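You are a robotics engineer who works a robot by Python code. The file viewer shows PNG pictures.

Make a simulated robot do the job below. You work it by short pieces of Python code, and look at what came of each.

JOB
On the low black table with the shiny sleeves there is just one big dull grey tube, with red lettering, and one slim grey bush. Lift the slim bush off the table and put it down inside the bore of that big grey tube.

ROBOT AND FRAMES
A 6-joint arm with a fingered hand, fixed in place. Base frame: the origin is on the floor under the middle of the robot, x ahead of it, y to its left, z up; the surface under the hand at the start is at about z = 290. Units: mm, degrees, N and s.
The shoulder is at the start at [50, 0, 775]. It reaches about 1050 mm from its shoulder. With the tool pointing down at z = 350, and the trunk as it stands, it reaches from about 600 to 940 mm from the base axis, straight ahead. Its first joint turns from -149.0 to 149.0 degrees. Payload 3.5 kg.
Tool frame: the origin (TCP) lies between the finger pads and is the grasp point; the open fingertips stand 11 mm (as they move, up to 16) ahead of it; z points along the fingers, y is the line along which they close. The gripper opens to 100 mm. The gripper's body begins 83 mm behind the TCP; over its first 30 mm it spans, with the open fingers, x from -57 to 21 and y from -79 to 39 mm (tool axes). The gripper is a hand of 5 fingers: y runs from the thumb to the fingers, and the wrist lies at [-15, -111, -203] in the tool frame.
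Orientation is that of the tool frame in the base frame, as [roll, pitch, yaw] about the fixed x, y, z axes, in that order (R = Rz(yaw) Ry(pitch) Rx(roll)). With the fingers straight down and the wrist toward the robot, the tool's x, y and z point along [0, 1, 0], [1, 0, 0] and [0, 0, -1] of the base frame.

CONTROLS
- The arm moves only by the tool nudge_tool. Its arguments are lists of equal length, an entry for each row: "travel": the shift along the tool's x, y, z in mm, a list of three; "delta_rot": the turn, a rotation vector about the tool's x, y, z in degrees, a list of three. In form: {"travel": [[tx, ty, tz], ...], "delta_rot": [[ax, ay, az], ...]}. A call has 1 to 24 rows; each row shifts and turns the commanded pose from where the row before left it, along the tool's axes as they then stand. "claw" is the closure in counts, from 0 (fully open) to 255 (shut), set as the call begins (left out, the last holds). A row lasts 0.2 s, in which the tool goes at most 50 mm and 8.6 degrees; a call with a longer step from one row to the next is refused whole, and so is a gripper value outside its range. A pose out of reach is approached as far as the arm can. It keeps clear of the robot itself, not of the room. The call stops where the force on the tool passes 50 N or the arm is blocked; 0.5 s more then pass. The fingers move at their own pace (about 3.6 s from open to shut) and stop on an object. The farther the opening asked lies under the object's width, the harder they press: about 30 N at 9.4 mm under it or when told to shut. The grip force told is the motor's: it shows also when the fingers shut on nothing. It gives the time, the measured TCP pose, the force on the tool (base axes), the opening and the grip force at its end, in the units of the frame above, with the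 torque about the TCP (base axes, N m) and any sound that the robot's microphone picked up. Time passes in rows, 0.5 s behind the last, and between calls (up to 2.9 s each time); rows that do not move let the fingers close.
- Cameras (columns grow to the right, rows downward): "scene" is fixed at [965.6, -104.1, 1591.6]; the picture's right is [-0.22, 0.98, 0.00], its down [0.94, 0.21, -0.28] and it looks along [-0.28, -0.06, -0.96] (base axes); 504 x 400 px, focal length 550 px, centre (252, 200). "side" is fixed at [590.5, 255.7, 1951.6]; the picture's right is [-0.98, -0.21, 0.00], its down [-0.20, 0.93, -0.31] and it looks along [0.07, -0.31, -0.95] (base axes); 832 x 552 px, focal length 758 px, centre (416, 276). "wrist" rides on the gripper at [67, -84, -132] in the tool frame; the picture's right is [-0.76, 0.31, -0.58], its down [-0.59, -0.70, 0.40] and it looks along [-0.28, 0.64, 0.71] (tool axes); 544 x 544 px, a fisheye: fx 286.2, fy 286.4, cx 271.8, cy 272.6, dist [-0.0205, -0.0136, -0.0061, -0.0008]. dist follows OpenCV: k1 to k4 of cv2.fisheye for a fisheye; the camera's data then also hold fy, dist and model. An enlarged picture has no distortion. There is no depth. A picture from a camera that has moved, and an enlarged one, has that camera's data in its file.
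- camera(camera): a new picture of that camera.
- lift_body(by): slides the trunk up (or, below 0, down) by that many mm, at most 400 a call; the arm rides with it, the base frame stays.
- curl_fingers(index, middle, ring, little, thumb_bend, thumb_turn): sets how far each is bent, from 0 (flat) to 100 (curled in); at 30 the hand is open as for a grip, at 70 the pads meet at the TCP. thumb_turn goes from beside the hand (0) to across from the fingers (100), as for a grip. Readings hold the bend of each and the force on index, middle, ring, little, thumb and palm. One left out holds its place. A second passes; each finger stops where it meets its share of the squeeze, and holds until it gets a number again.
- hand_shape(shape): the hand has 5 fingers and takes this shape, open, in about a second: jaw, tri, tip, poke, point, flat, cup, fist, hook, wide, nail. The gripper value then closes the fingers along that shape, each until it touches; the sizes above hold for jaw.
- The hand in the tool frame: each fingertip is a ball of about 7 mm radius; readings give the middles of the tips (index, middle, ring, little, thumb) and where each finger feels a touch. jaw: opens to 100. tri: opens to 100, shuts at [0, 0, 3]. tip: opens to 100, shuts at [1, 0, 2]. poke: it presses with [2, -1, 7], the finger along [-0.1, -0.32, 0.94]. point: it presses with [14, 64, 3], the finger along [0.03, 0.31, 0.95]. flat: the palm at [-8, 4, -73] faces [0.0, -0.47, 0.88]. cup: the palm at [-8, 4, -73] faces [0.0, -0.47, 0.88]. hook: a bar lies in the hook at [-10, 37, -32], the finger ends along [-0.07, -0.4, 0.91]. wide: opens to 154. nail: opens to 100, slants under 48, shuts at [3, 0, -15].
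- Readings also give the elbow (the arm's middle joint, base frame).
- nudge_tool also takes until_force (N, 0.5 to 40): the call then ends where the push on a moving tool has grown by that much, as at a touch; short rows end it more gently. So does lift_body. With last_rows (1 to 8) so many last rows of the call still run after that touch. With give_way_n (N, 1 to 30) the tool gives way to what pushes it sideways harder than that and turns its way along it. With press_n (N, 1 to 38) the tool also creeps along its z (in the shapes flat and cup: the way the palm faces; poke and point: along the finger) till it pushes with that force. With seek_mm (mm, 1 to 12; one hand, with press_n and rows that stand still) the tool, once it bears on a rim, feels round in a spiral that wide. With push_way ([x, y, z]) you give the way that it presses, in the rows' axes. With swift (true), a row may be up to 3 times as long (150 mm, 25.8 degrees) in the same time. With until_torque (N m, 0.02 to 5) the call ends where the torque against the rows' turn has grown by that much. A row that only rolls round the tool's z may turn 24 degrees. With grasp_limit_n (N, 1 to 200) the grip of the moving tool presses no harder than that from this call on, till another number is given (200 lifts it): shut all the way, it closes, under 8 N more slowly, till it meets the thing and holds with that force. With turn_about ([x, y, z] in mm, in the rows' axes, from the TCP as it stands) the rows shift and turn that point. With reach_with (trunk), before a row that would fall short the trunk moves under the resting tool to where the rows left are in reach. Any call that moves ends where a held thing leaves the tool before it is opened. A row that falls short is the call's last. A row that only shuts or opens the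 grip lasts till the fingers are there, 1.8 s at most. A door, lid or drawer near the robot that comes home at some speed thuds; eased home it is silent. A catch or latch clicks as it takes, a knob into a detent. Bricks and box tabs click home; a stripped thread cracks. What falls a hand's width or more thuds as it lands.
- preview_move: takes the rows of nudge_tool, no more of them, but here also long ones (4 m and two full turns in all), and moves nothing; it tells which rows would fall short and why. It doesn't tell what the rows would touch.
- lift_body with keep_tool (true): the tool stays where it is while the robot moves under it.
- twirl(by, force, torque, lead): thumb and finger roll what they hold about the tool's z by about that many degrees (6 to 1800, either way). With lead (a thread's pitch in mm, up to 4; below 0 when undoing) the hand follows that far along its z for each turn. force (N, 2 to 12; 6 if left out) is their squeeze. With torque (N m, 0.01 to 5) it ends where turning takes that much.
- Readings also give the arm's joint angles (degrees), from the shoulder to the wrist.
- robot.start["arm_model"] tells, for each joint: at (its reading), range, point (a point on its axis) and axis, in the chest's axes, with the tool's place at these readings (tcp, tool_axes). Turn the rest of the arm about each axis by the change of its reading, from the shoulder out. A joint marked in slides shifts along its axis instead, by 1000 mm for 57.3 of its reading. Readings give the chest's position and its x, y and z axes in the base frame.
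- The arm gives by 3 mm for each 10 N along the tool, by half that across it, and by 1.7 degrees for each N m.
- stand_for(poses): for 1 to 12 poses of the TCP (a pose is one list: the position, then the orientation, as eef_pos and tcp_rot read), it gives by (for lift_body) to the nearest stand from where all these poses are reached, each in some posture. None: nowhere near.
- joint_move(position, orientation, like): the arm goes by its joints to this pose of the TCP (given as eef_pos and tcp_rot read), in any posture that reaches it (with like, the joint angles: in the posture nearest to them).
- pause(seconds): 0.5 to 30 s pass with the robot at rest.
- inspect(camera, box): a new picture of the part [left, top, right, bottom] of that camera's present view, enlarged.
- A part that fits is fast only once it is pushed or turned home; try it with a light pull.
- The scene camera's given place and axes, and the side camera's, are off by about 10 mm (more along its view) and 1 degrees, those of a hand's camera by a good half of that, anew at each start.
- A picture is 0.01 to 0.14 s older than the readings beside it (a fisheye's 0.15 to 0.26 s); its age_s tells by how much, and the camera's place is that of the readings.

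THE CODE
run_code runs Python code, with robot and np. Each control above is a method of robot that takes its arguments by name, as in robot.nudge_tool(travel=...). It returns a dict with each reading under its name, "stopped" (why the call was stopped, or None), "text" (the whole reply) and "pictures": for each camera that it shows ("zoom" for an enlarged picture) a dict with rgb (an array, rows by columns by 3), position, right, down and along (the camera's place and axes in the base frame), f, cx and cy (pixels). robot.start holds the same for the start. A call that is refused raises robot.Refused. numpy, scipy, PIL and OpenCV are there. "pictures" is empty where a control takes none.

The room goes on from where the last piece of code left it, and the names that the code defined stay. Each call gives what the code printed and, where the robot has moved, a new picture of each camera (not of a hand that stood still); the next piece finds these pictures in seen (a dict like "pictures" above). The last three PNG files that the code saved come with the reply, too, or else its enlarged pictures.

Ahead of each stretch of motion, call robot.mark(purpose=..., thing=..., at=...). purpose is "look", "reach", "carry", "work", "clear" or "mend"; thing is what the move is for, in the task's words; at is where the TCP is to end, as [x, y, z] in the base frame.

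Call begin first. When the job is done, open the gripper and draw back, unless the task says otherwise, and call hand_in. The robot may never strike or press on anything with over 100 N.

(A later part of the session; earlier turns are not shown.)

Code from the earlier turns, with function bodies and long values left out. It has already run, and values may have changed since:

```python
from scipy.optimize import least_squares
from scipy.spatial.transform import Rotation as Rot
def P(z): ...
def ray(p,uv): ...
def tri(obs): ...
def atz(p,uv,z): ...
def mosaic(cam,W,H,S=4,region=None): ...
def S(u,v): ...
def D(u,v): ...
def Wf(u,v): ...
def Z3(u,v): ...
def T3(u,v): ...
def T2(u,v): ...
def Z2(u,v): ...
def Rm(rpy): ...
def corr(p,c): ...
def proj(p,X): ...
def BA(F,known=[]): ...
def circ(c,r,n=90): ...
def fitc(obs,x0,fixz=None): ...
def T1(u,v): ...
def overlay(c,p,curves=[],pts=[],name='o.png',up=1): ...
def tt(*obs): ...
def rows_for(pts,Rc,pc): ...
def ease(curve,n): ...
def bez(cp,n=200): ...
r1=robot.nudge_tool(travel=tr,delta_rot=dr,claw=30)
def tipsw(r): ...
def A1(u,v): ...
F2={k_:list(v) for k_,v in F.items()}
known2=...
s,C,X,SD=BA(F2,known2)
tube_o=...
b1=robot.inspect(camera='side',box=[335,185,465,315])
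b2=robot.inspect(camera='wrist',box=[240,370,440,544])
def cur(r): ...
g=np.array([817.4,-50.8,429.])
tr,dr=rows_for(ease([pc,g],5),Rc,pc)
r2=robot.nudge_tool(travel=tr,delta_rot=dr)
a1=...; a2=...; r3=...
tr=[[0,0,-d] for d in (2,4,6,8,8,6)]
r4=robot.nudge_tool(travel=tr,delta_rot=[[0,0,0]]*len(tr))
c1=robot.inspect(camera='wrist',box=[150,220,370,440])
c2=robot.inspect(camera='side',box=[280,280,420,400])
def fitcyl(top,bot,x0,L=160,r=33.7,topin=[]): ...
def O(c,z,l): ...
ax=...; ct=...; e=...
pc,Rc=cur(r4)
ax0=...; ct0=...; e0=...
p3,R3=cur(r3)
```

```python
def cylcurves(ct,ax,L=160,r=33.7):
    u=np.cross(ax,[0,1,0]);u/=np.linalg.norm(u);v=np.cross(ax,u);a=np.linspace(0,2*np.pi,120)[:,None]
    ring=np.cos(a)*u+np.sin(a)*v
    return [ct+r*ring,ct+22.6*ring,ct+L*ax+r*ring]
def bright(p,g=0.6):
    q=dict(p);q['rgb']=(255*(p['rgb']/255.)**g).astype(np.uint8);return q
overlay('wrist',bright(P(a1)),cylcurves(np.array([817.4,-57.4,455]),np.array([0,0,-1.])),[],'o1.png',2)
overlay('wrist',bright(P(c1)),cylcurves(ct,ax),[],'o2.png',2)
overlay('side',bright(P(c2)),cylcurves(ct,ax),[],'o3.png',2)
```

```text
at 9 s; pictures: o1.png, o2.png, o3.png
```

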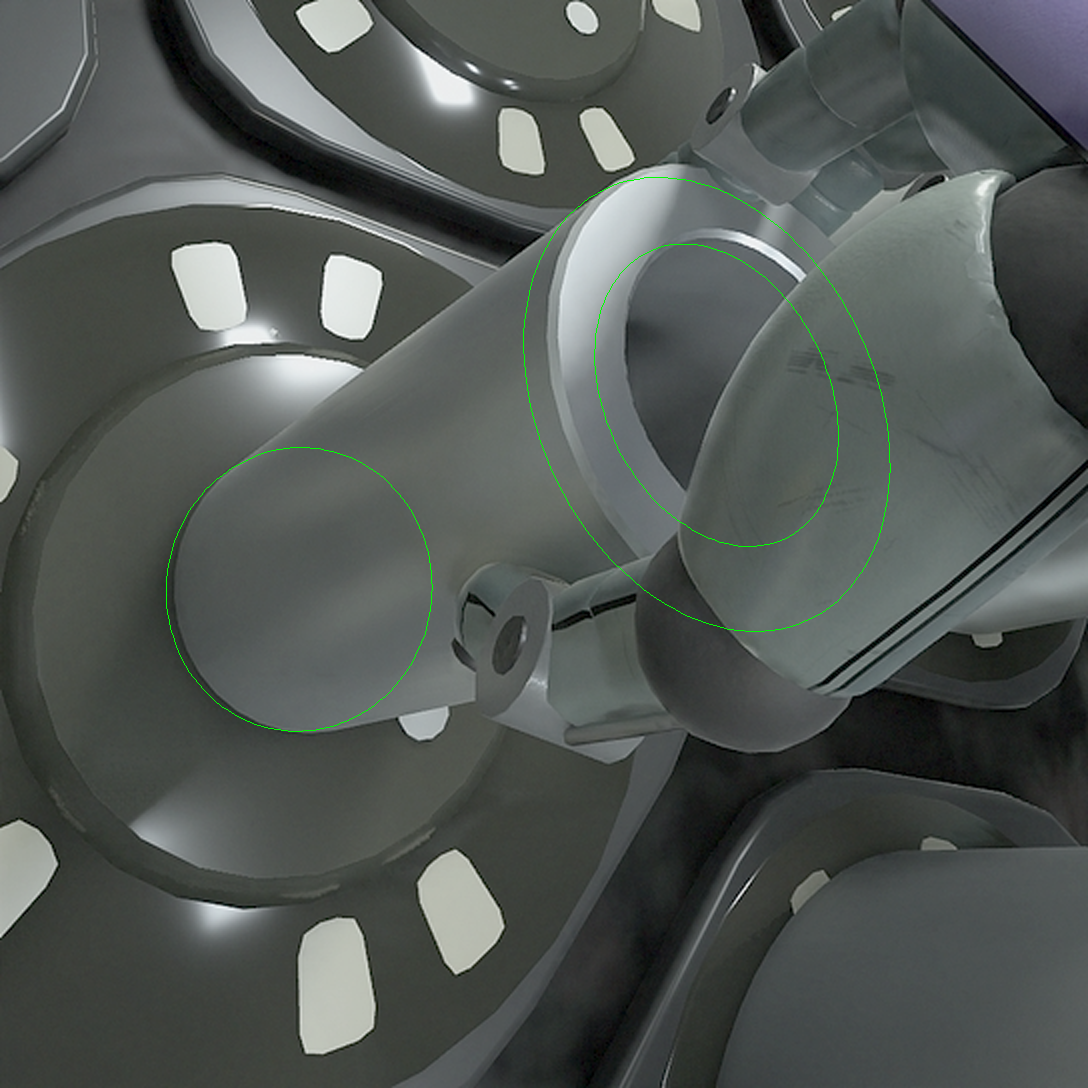

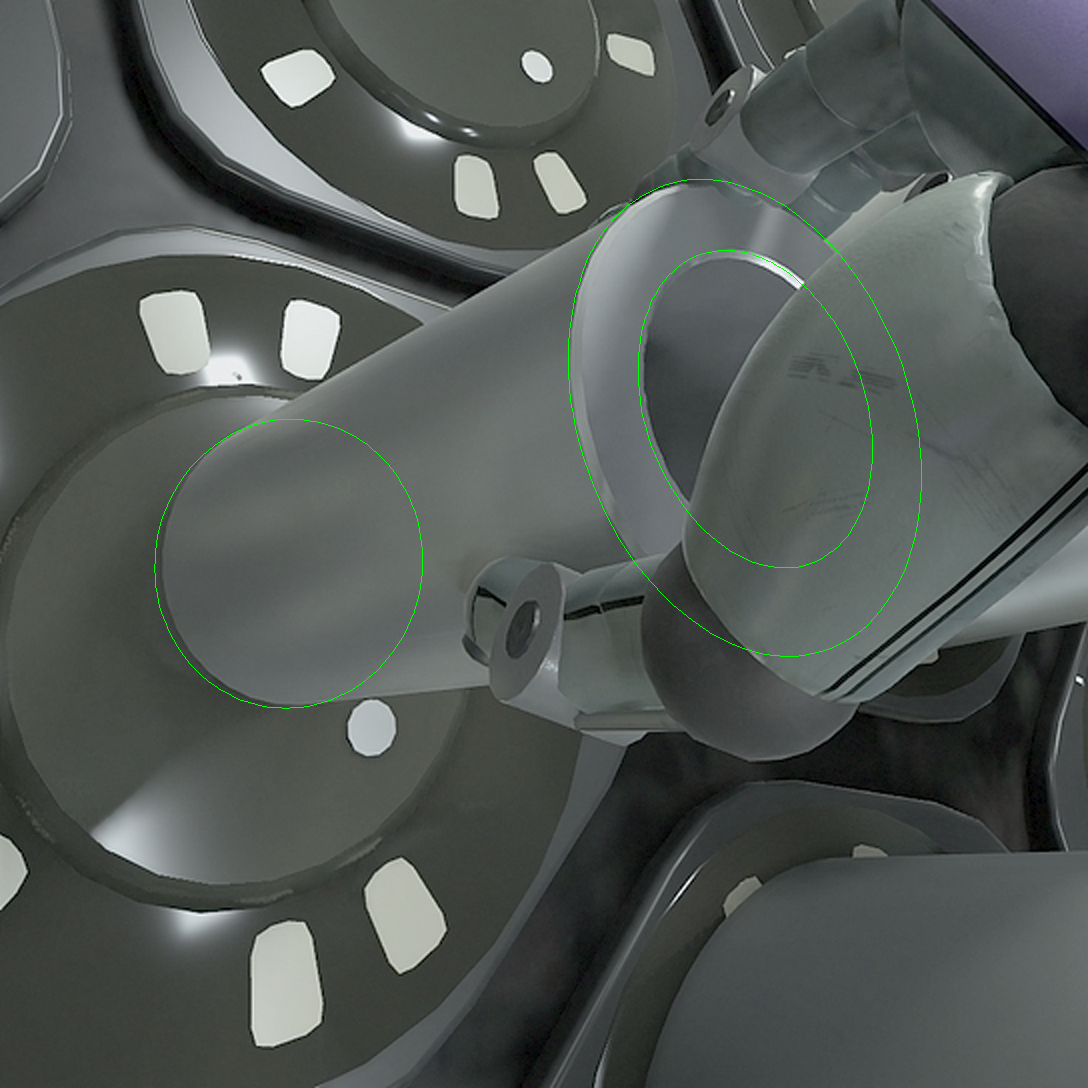

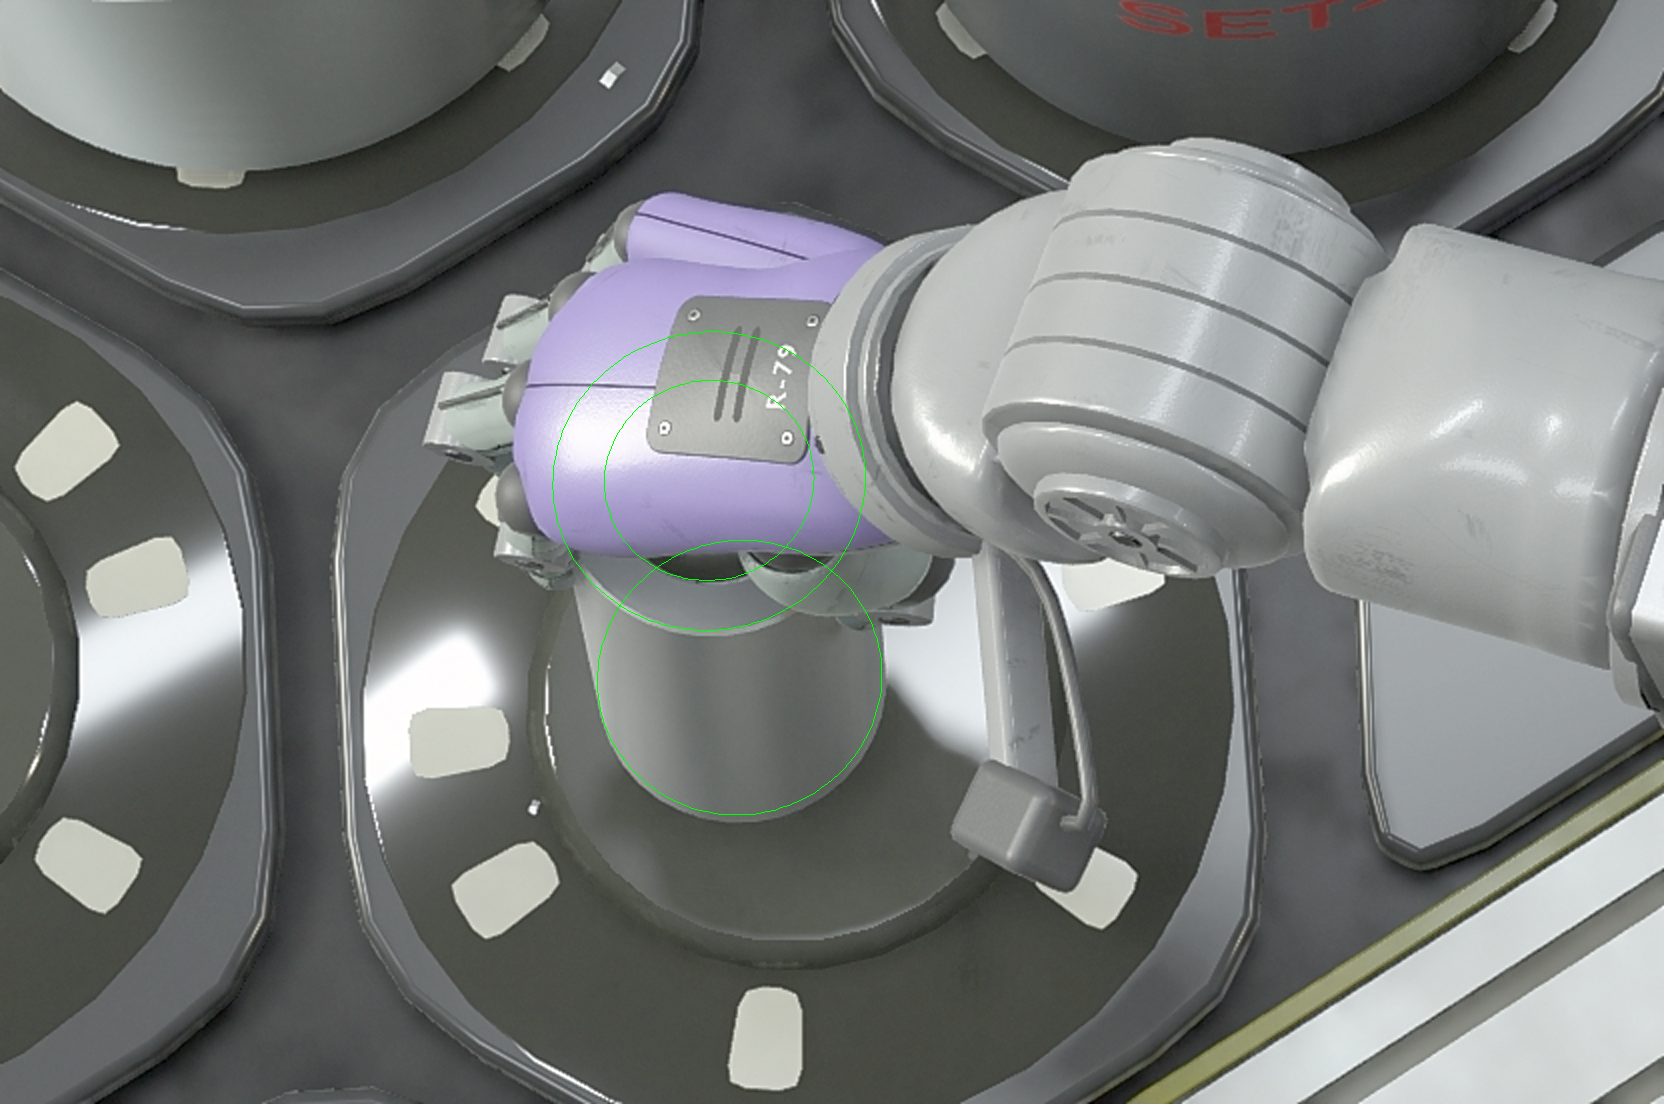

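```python
def rows_pose(pts,Rs,pc,Rc):
    tr=[];dr=[]
    for p,R in zip(pts,Rs):
        tr.append((Rc.T@(p-pc)).round(3).tolist());dr.append(np.degrees(Rot.from_matrix(Rc.T@R).as_rotvec()).round(4).tolist());pc,Rc=p,R
    return tr,dr
def slerp(Ra,Rb,n):
    rv=Rot.from_matrix(Ra.T@Rb).as_rotvec();t=(1-np.cos(np.pi*np.arange(1,n+1)/n))/2
    return [Ra@Rot.from_rotvec(rv*a).as_matrix() for a in t]
pc,Rc=cur(r4)
top_t=Rc.T@(ct-pc);ax_t=Rc.T@ax;bot_t=top_t+160*ax_t
Rt=Rot.from_rotvec(np.cross(ax,[0,0,-1.])).as_matrix()@Rc
tube=np.array([757.,-302.5])
end=np.r_[tube,485]-Rt@bot_t
n=16
pts=ease(bez([pc,[pc[0],pc[1],640],[pc[0]-10,pc[1]-40,640],[end[0],end[1],645],end]),n);Rs=slerp(Rc,Rt,n)
for p,R in zip(pts,Rs):
    b=p+R@bot_t;print(p,b,round(np.linalg.norm(b[:2]-tube)))
tr,dr=rows_pose(pts,Rs,pc,Rc);print(np.linalg.norm(tr,axis=1))
ok=all((p+R@bot_t)[2]>476 or np.linalg.norm((p+R@bot_t)[:2]-tube)>160 for p,R in zip(pts,Rs))
pv=robot.preview_move(travel=tr,delta_rot=dr)['text'];print(ok,pv)
if ok and pv.startswith('every'):
    r5=robot.nudge_tool(travel=tr,delta_rot=dr);print(r5['text'])
    d1=robot.inspect(camera='wrist',box=[120,220,370,470]);d2=robot.inspect(camera='side',box=[335,160,465,300]);d3=robot.inspect(camera='scene',box=[120,170,250,300])
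    pc,Rc=cur(r5);cu=cylcurves(pc+Rc@top_t,Rc@ax_t)+[circ([*tube,451],76),circ([*tube,451],33.7)]
    overlay('wrist',bright(P(d1)),cu,[],'o1.png',2);overlay('side',bright(P(d2)),cu,[],'o2.png',2);overlay('scene',bright(P(d3)),cu,[],'o3.png',2)
```

```text
[818.2  -50.71 465.12] [821.76 -51.2  335.83] 260
[818.17 -50.81 475.83] [821.6  -51.53 346.53] 259
[818.05 -51.3  493.22] [821.27 -52.39 363.92] 258
[817.66 -52.87 516.57] [820.59 -54.45 387.27] 256
[816.62 -57.06 544.75] [819.2  -59.24 415.45] 251
[814.12 -67.12 575.51] [816.3  -69.99 446.22] 240
[808.99 -87.81 603.36] [810.74 -91.42 474.08] 218
[ 801.38 -118.55  621.56] [ 802.68 -122.94  492.3 ] 185
[ 792.86 -153.03  630.66] [ 793.71 -158.19  501.42] 149
[ 784.43 -187.12  634.21] [ 784.85 -193.02  505.  ] 113
[ 776.63 -218.71  634.43] [ 776.65 -225.29  505.25] 80
[ 769.81 -246.33  632.45] [ 769.48 -253.51  503.31] 51
[ 764.27 -268.77  628.83] [ 763.65 -276.45  499.72] 27
[ 760.29 -284.89  623.75] [ 759.46 -292.94  494.66] 10
[ 758.25 -293.15  617.49] [ 757.29 -301.42  488.41] 1
[ 758.01 -294.15  614.07] [ 757.  -302.5  485. ] 0
[ 3.62 10.71 17.39 23.41 28.51 32.46 35.07 36.53 36.66 35.29 32.53 28.52
 23.4  17.37 10.57  3.57]
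True every row is in reach
fingertips at the last pose, as now bent (base frame): [[793.0, -288.0, 608.0], [797.0, -306.0, 609.0], [792.0, -322.0, 614.0], [793.0, -336.0, 628.0], [725.0, -294.0, 612.0]]
time: 10.5
eef_pos: [801.1, -118.7, 621.3]
tcp_rot: [-179.1, 1.6, 90.0]
wrist_force: [-0.6, -0.6, -0.3]
ft_torque: [-0.01, -0.04, 0.01]
gripper_width: 20.7
grasp_force: 0.1
shape: jaw
bend: [62.0, 59.0, 57.0, 50.0, 63.0, 100.0]
finger forces: [0.1, 0.0, 0.0, 0.0, 0.0, 0.0]
fingertips: [[6.3, 16.8, 3.9], [-11.0, 21.4, 4.7], [-27.1, 24.0, 0.4], [-42.7, 33.7, -13.2], [-0.4, -14.1, 1.5]]
joint angles: [11.3, 93.8, 0.0, 10.1, 6.3, -58.0, -13.4]
elbow: [596.5, -111.8, 809.9]
joints allow a turn about the tool's z of: [130.0, -60.0]
trunk travel left (down, up): [-270.0, 440.0]
chest position: [0.3, -0.6, 783.7]
chest axes: [[1.0, 0.0002, -0.0009], [-0.0002, 1.0, -0.0002], [0.0009, 0.0002, 1.0]]
stopped in row 9: the held thing left the tool; the commanded pose is now the measured one
at 11 s; pictures: scene, wrist, side, o1.png, o2.png, o3.png
```

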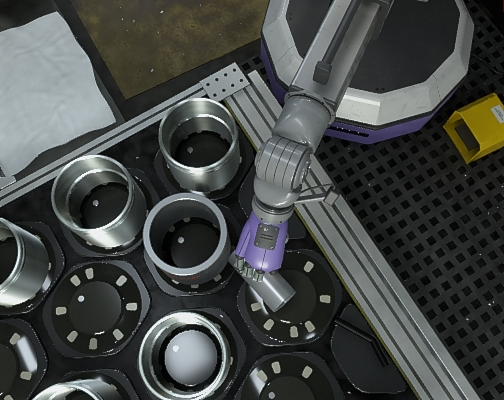

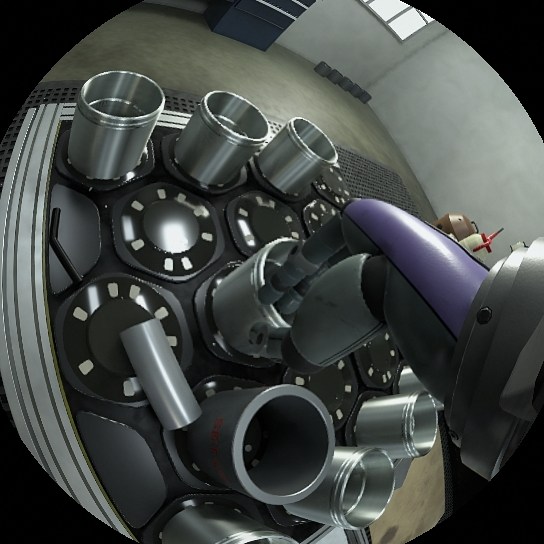

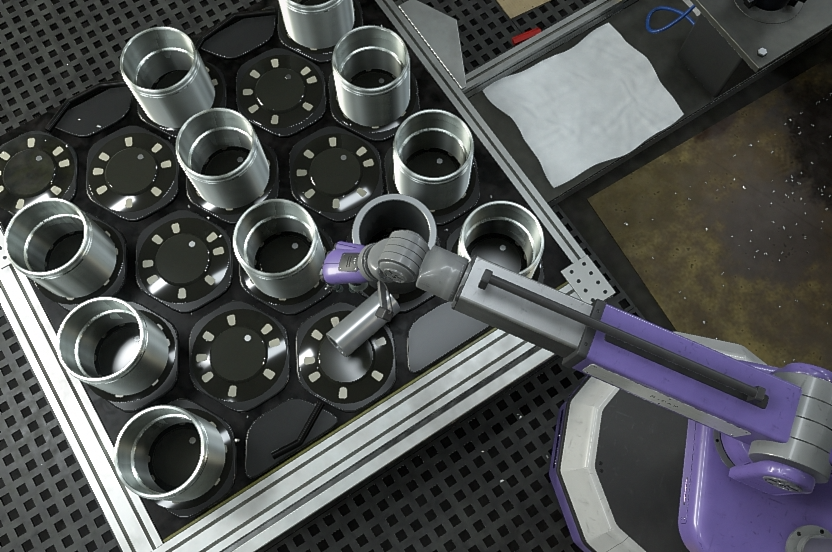

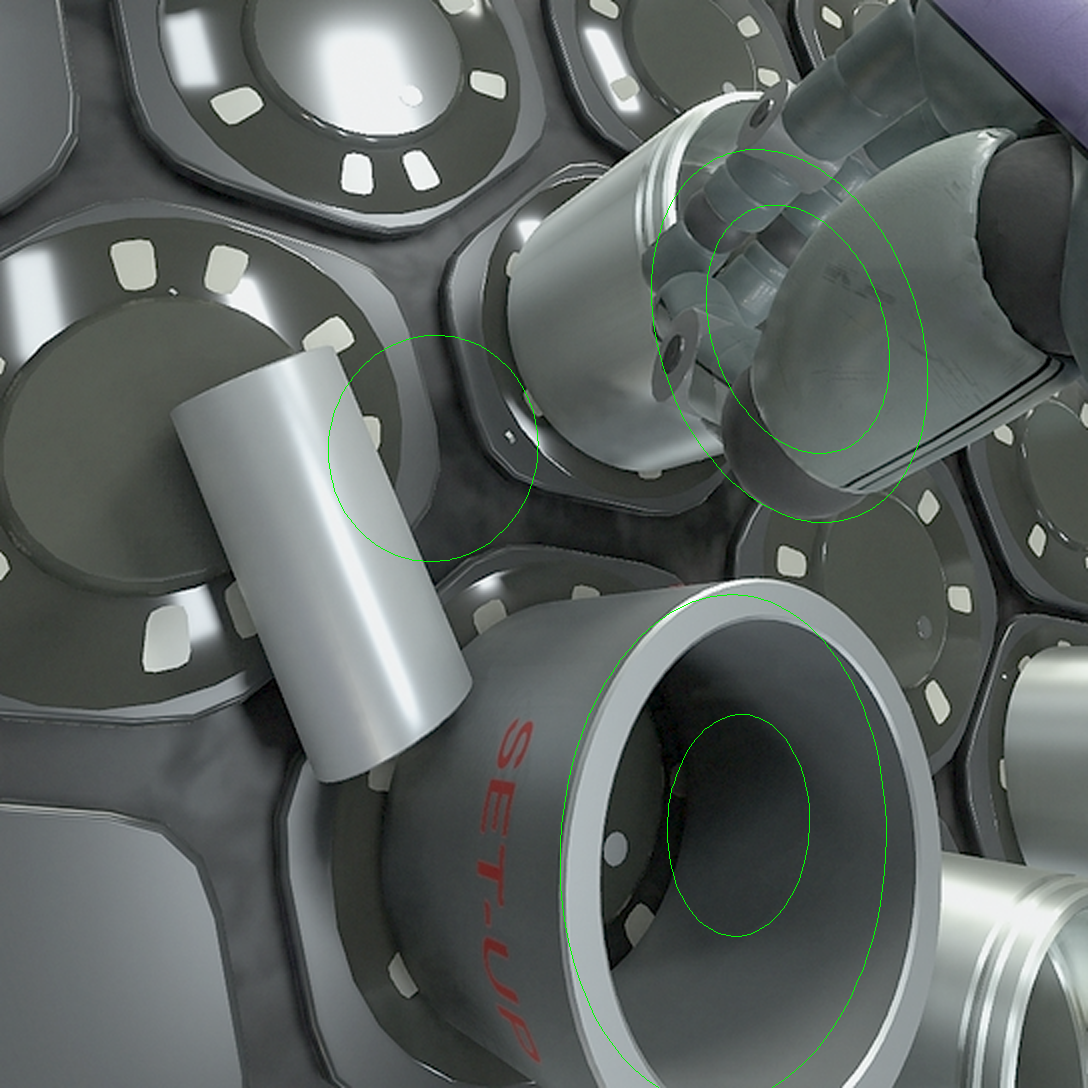

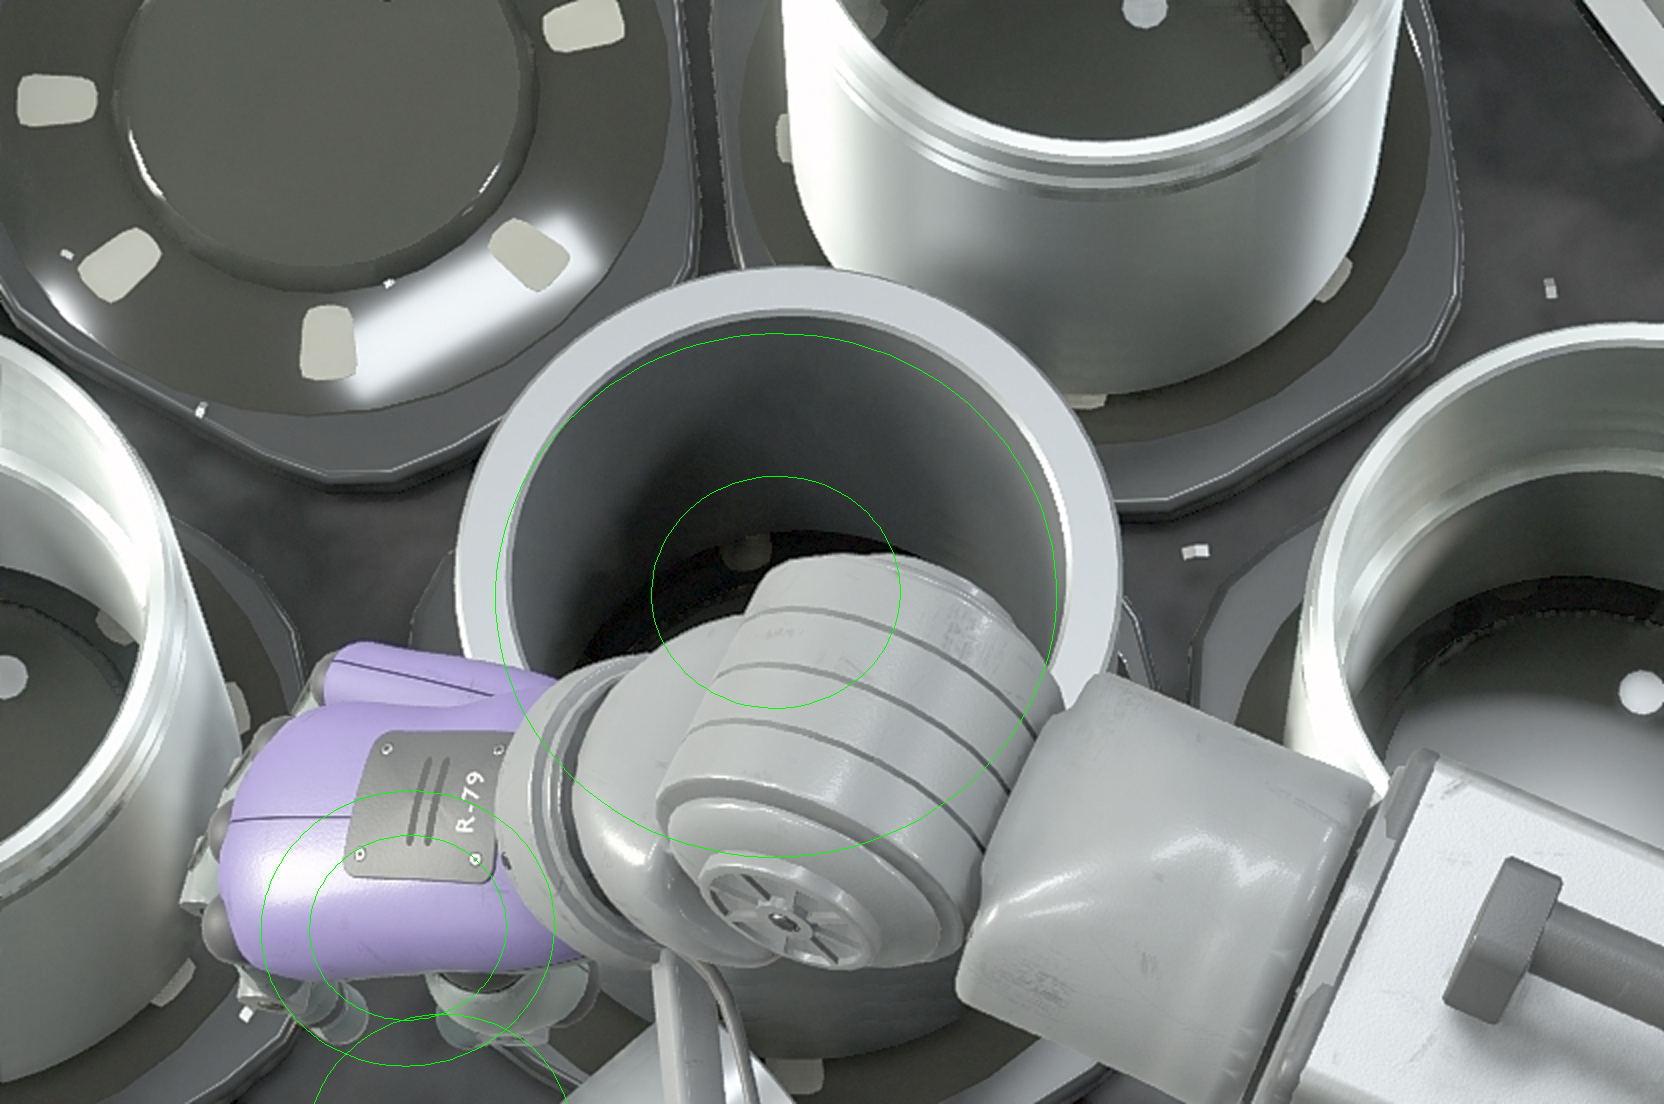

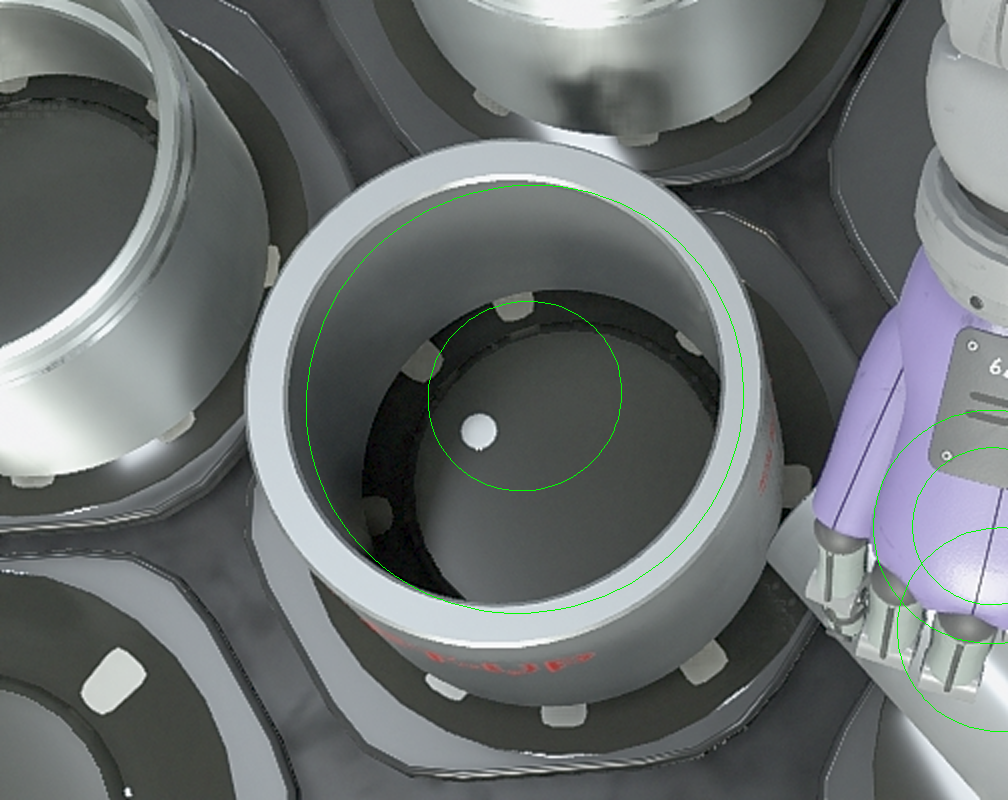

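```python
e1=robot.inspect(camera='wrist',box=[90,300,230,445]);e2=robot.inspect(camera='side',box=[300,275,430,385]);e3=robot.inspect(camera='scene',box=[215,235,325,335])
for i,e in enumerate((e1,e2,e3)):
    overlay(['wrist','side','scene'][i],bright(P(e)),[],[],f'o{i+1}.png',2)
print(e1['text'])
```

```text
2.46 times; it has an f, cx and cy of its own
at 11 s; pictures: o1.png, o2.png, o3.png
```

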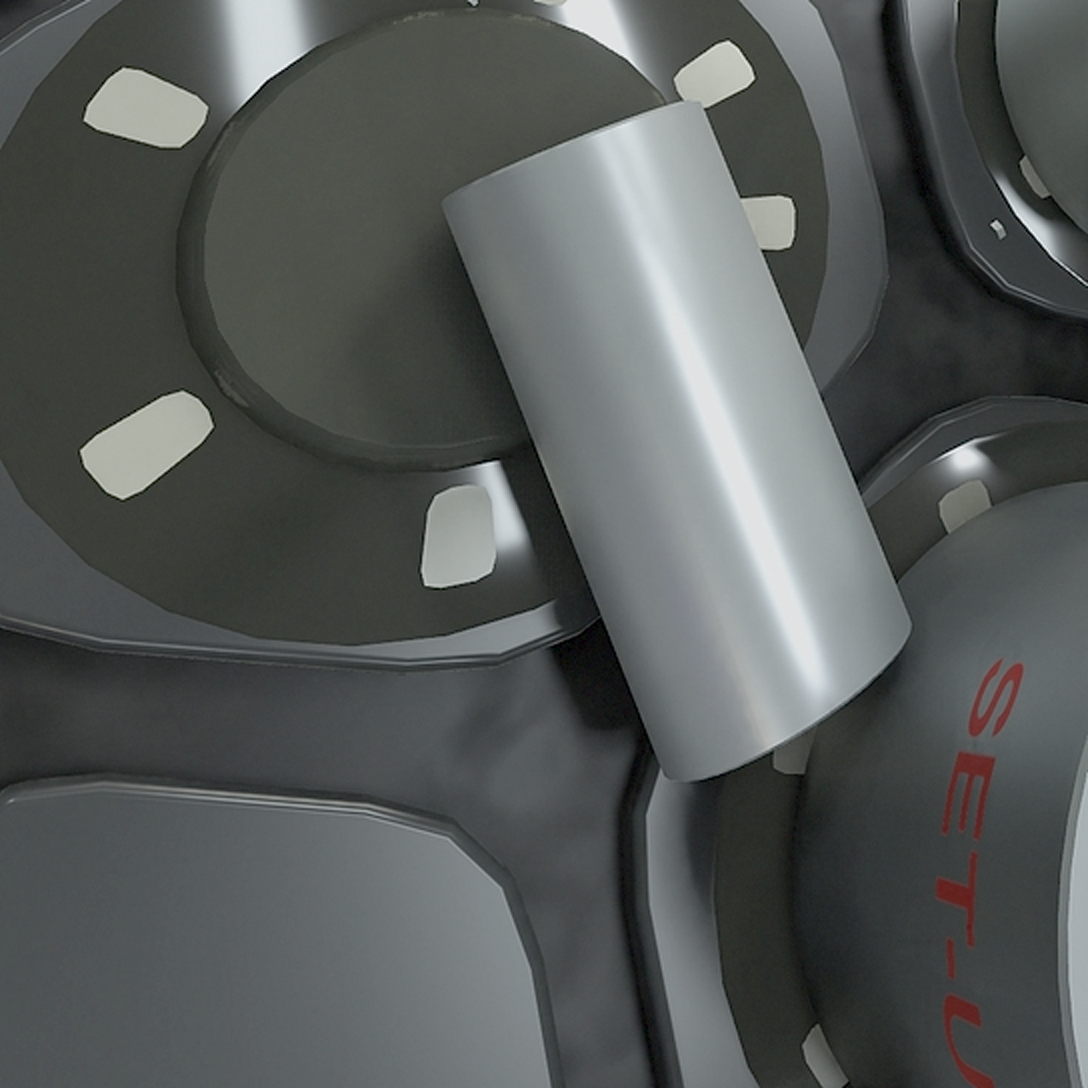

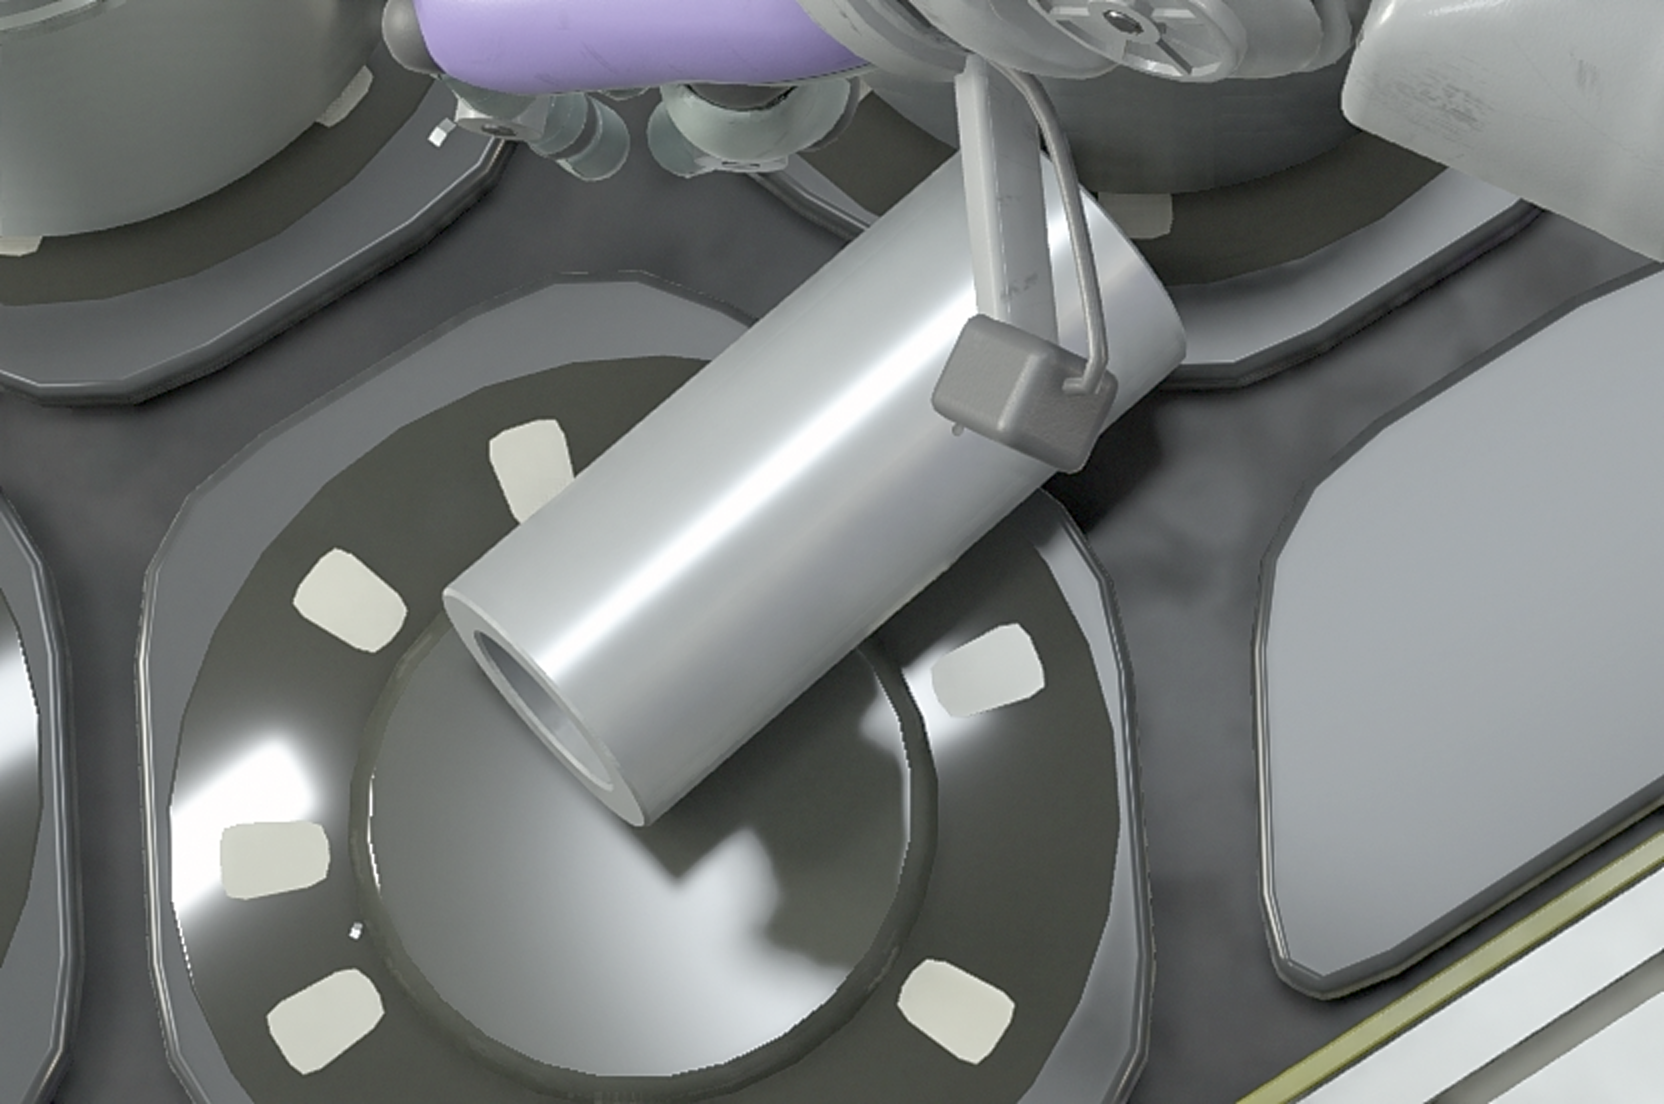

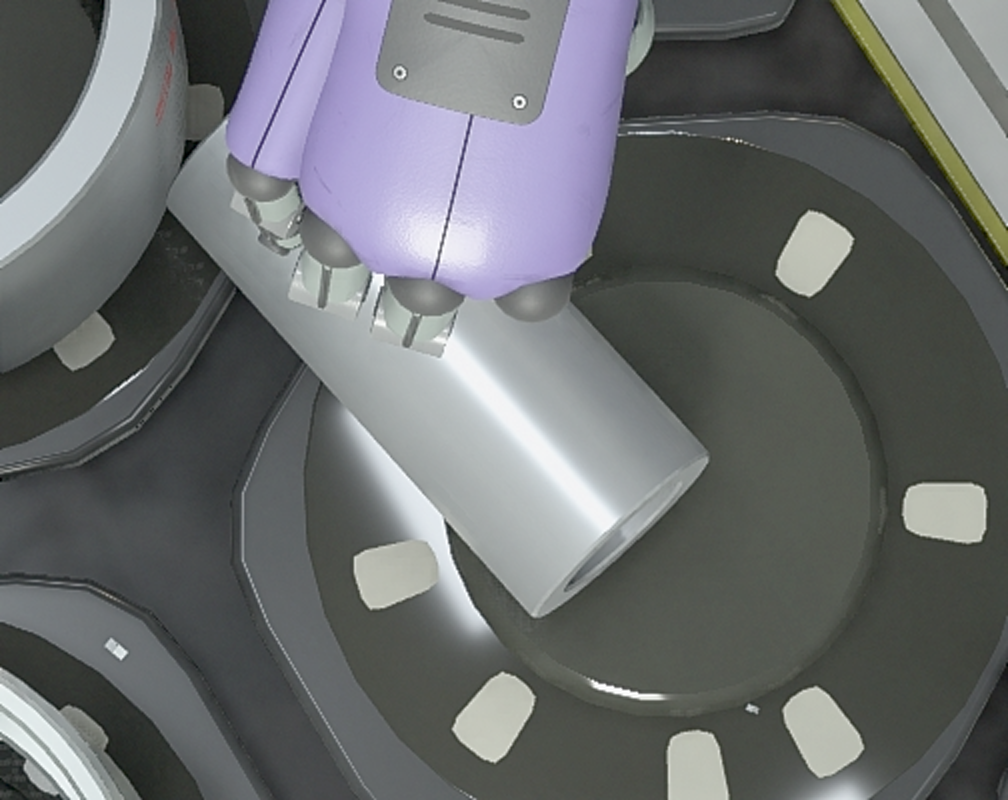

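```python
def H(c,z,l): return [(c,P(z),(u/2,v/2)) for u,v in l]
F3={k_:list(v) for k_,v in F2.items()}
def add(z,d,c='wrist'):
    for n,uv in d.items(): F3[n]+=H(c,z,[uv])
add(a1,{'d_N2':(582,18),'p2A':(521,142),'p2B':(607,140),'pbF':(210,285),'pbE':(351,296),'pbA':(336,985),'pbB':(460,912)})
add(c1,{'d_N2':(537,66),'p2A':(476,187),'p2B':(559,183),'p2H':(298,76),'p2C':(631,54),'pbF':(175,332),'pbE':(310,339),'pbA':(287,984),'pbB':(405,915),'d_b':(372,727)})
add(d1,{'d_N2':(411,96),'p2A':(357,174),'p2B':(420,170),'p2H':(237,105),'p2C':(488,85),'pbF':(134,264),'pbE':(227,269),'pbA':(166,639),'d_tube':(616,849),'d_N1':(924,628),'p1G':(792,561),'p1C':(959,598),'p1D':(928,507),'p1B':(937,702)})
add(e1,{'pbG':(146,108),'pbH':(146,444),'pbA':(458,537)})
F3['d_tube'].append(('side',P(b1),(429,251.5)))
s,C,X,SD=BA(F3,known2)
print(s.cost,len(s.fun),np.abs(s.fun).max(),s.x[18:20]);print(C);print(X['top'],SD['top'])
def fitcyl2(top,bot,sil,c0,a0,L=None,r=None,topin=[]):
    a0=np.array(a0,float);a0/=np.linalg.norm(a0);u=np.cross(a0,[.3,.5,.1]);u/=np.linalg.norm(u);v=np.cross(a0,u)
    def un(x):
        a=a0+x[3]*u+x[4]*v;return x[:3],a/np.linalg.norm(a),(L or x[5]),(r or x[6])
    ang=np.linspace(0,2*np.pi,1441)[:,None]
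    def res(x):
        c,a,LL,rr=un(x);out=[];uu=np.cross(a,v);uu/=np.linalg.norm(uu);vv=np.cross(a,uu);ring=np.cos(ang)*uu+np.sin(ang)*vv
        for obs,cc,q in ((top,c,rr),(bot,c+a*LL,rr),(topin,c,rr*0.672)):
            for cam,p,uv in obs:
                o,d=ray(corr(p,C[cam]),uv);out.append(np.linalg.norm(np.cross(cc+q*ring-o,d),axis=1).min())
        for cam,p,uv in sil:
            o,d=ray(corr(p,C[cam]),uv);n=np.cross(d,a);out.append(abs((c-o)@n)/np.linalg.norm(n)-rr)
        return out+[1e-3*(x[5]-160),1e-3*(x[6]-33)]
    s=least_squares(res,np.r_[c0,0,0,160,33.5],diff_step=None,x_scale=[1,1,1,.01,.01,1,1]);return un(s.x)+(np.abs(s.fun).max(),)
lie=fitcyl2(H('wrist',e1,[(445,200),(570,141),(690,101)])+H('side',e2,[(445,595),(643,826),(510,720),(570,690)])+H('scene',e3,[(539,616),(708,457),(635,549)]),
 H('wrist',e1,[(675,781),(800,733),(910,637)])+H('side',e2,[(1185,350),(1130,240)])+H('scene',e3,[(168,203),(200,150)]),
 H('wrist',e1,[(466,268),(560,510),(646,730),(720,149),(804,350),(880,545)])+H('side',e2,[(500,541),(712,360),(930,174),(700,778),(872,632),(1140,399)])+H('scene',e3,[(200,247),(320,380),(490,564),(590,322),(690,434)]),
 [825,-65,333],[-.45,-.89,0])
print('lying',lie,lie[0]+lie[1]*lie[2],lie[0]+lie[1]*lie[2]/2)
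L_,r_=lie[2],lie[3]
f3=fitcyl2(H('wrist',a1,[(548,330),(572,455),(632,550),(572,225)]),H('wrist',a1,[(174,590),(200,500),(210,690)]),H('wrist',a1,[(365,370),(500,265),(400,717),(460,703)]),[817,-57,458],[0,0,-1],L_,r_)
f4=fitcyl2(H('wrist',c1,[(572,360),(594,480),(636,558),(596,250)]),H('wrist',c1,[(163,560),(190,475),(198,660)]),H('wrist',c1,[(298,400),(424,324),(512,273),(370,697),(460,689)]),[817,-57,490],[0,0,-1],L_,r_)
for f,r in ((f3,r3),(f4,r4)):
    p,R=cur(r);print(f,'tool',R.T@(f[0]-p),np.degrees(R.T@f[1]))
tube2=fitc(H('side',d2,[(456,575),(1122,575),(795,266),(560,362)])+H('scene',d3,[(246,400),(764,390),(510,139),(500,647)])+H('wrist',d1,[(560,860),(750,578),(941,860)]),[750,-305,450,90]);print(tube2)
```

```text
180.60503665564175 513 5.958126219473901 [299.41 292.62]
{'scene': array([-0.82,  0.1 , -4.85, -0.5 , -0.47, -0.19]), 'side': array([-2.8 ,  7.83, -7.68, -0.09,  0.21,  0.78]), 'wrist': array([  2.87,   4.25, -13.66,  -0.41,   0.21,   1.41])}
[819.02 -57.54 453.27] [0.87 0.93 2.24]
lying (array([836.69, -65.89, 336.46]), array([-0.57, -0.81, -0.1 ]), np.float64(160.22711460427598), np.float64(33.99635883206243), np.float64(1.9640797304878579)) [ 744.64 -196.14  321.08] [ 790.66 -131.01  328.77]
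(array([817.58, -57.77, 460.03]), array([ 0.01,  0.  , -1.  ]), np.float64(160.22711460427598), np.float64(33.99635883206243), np.float64(0.2756735550249303)) tool [ -7.98  -1.4  -30.69] [ 0.32  1.09 57.28]
(array([818.51, -62.46, 488.94]), array([ 0.05,  0.06, -1.  ]), np.float64(160.22711460427598), np.float64(33.99635883206243), np.float64(0.390474141204578)) tool [-11.81   0.21 -27.42] [ 3.62  2.79 57.11]
(array([ 752.81, -305.68,  462.6 ,   87.96]), np.float64(3.6237221132286948))
at 11 s; pictures: none, as the robot has not moved
```

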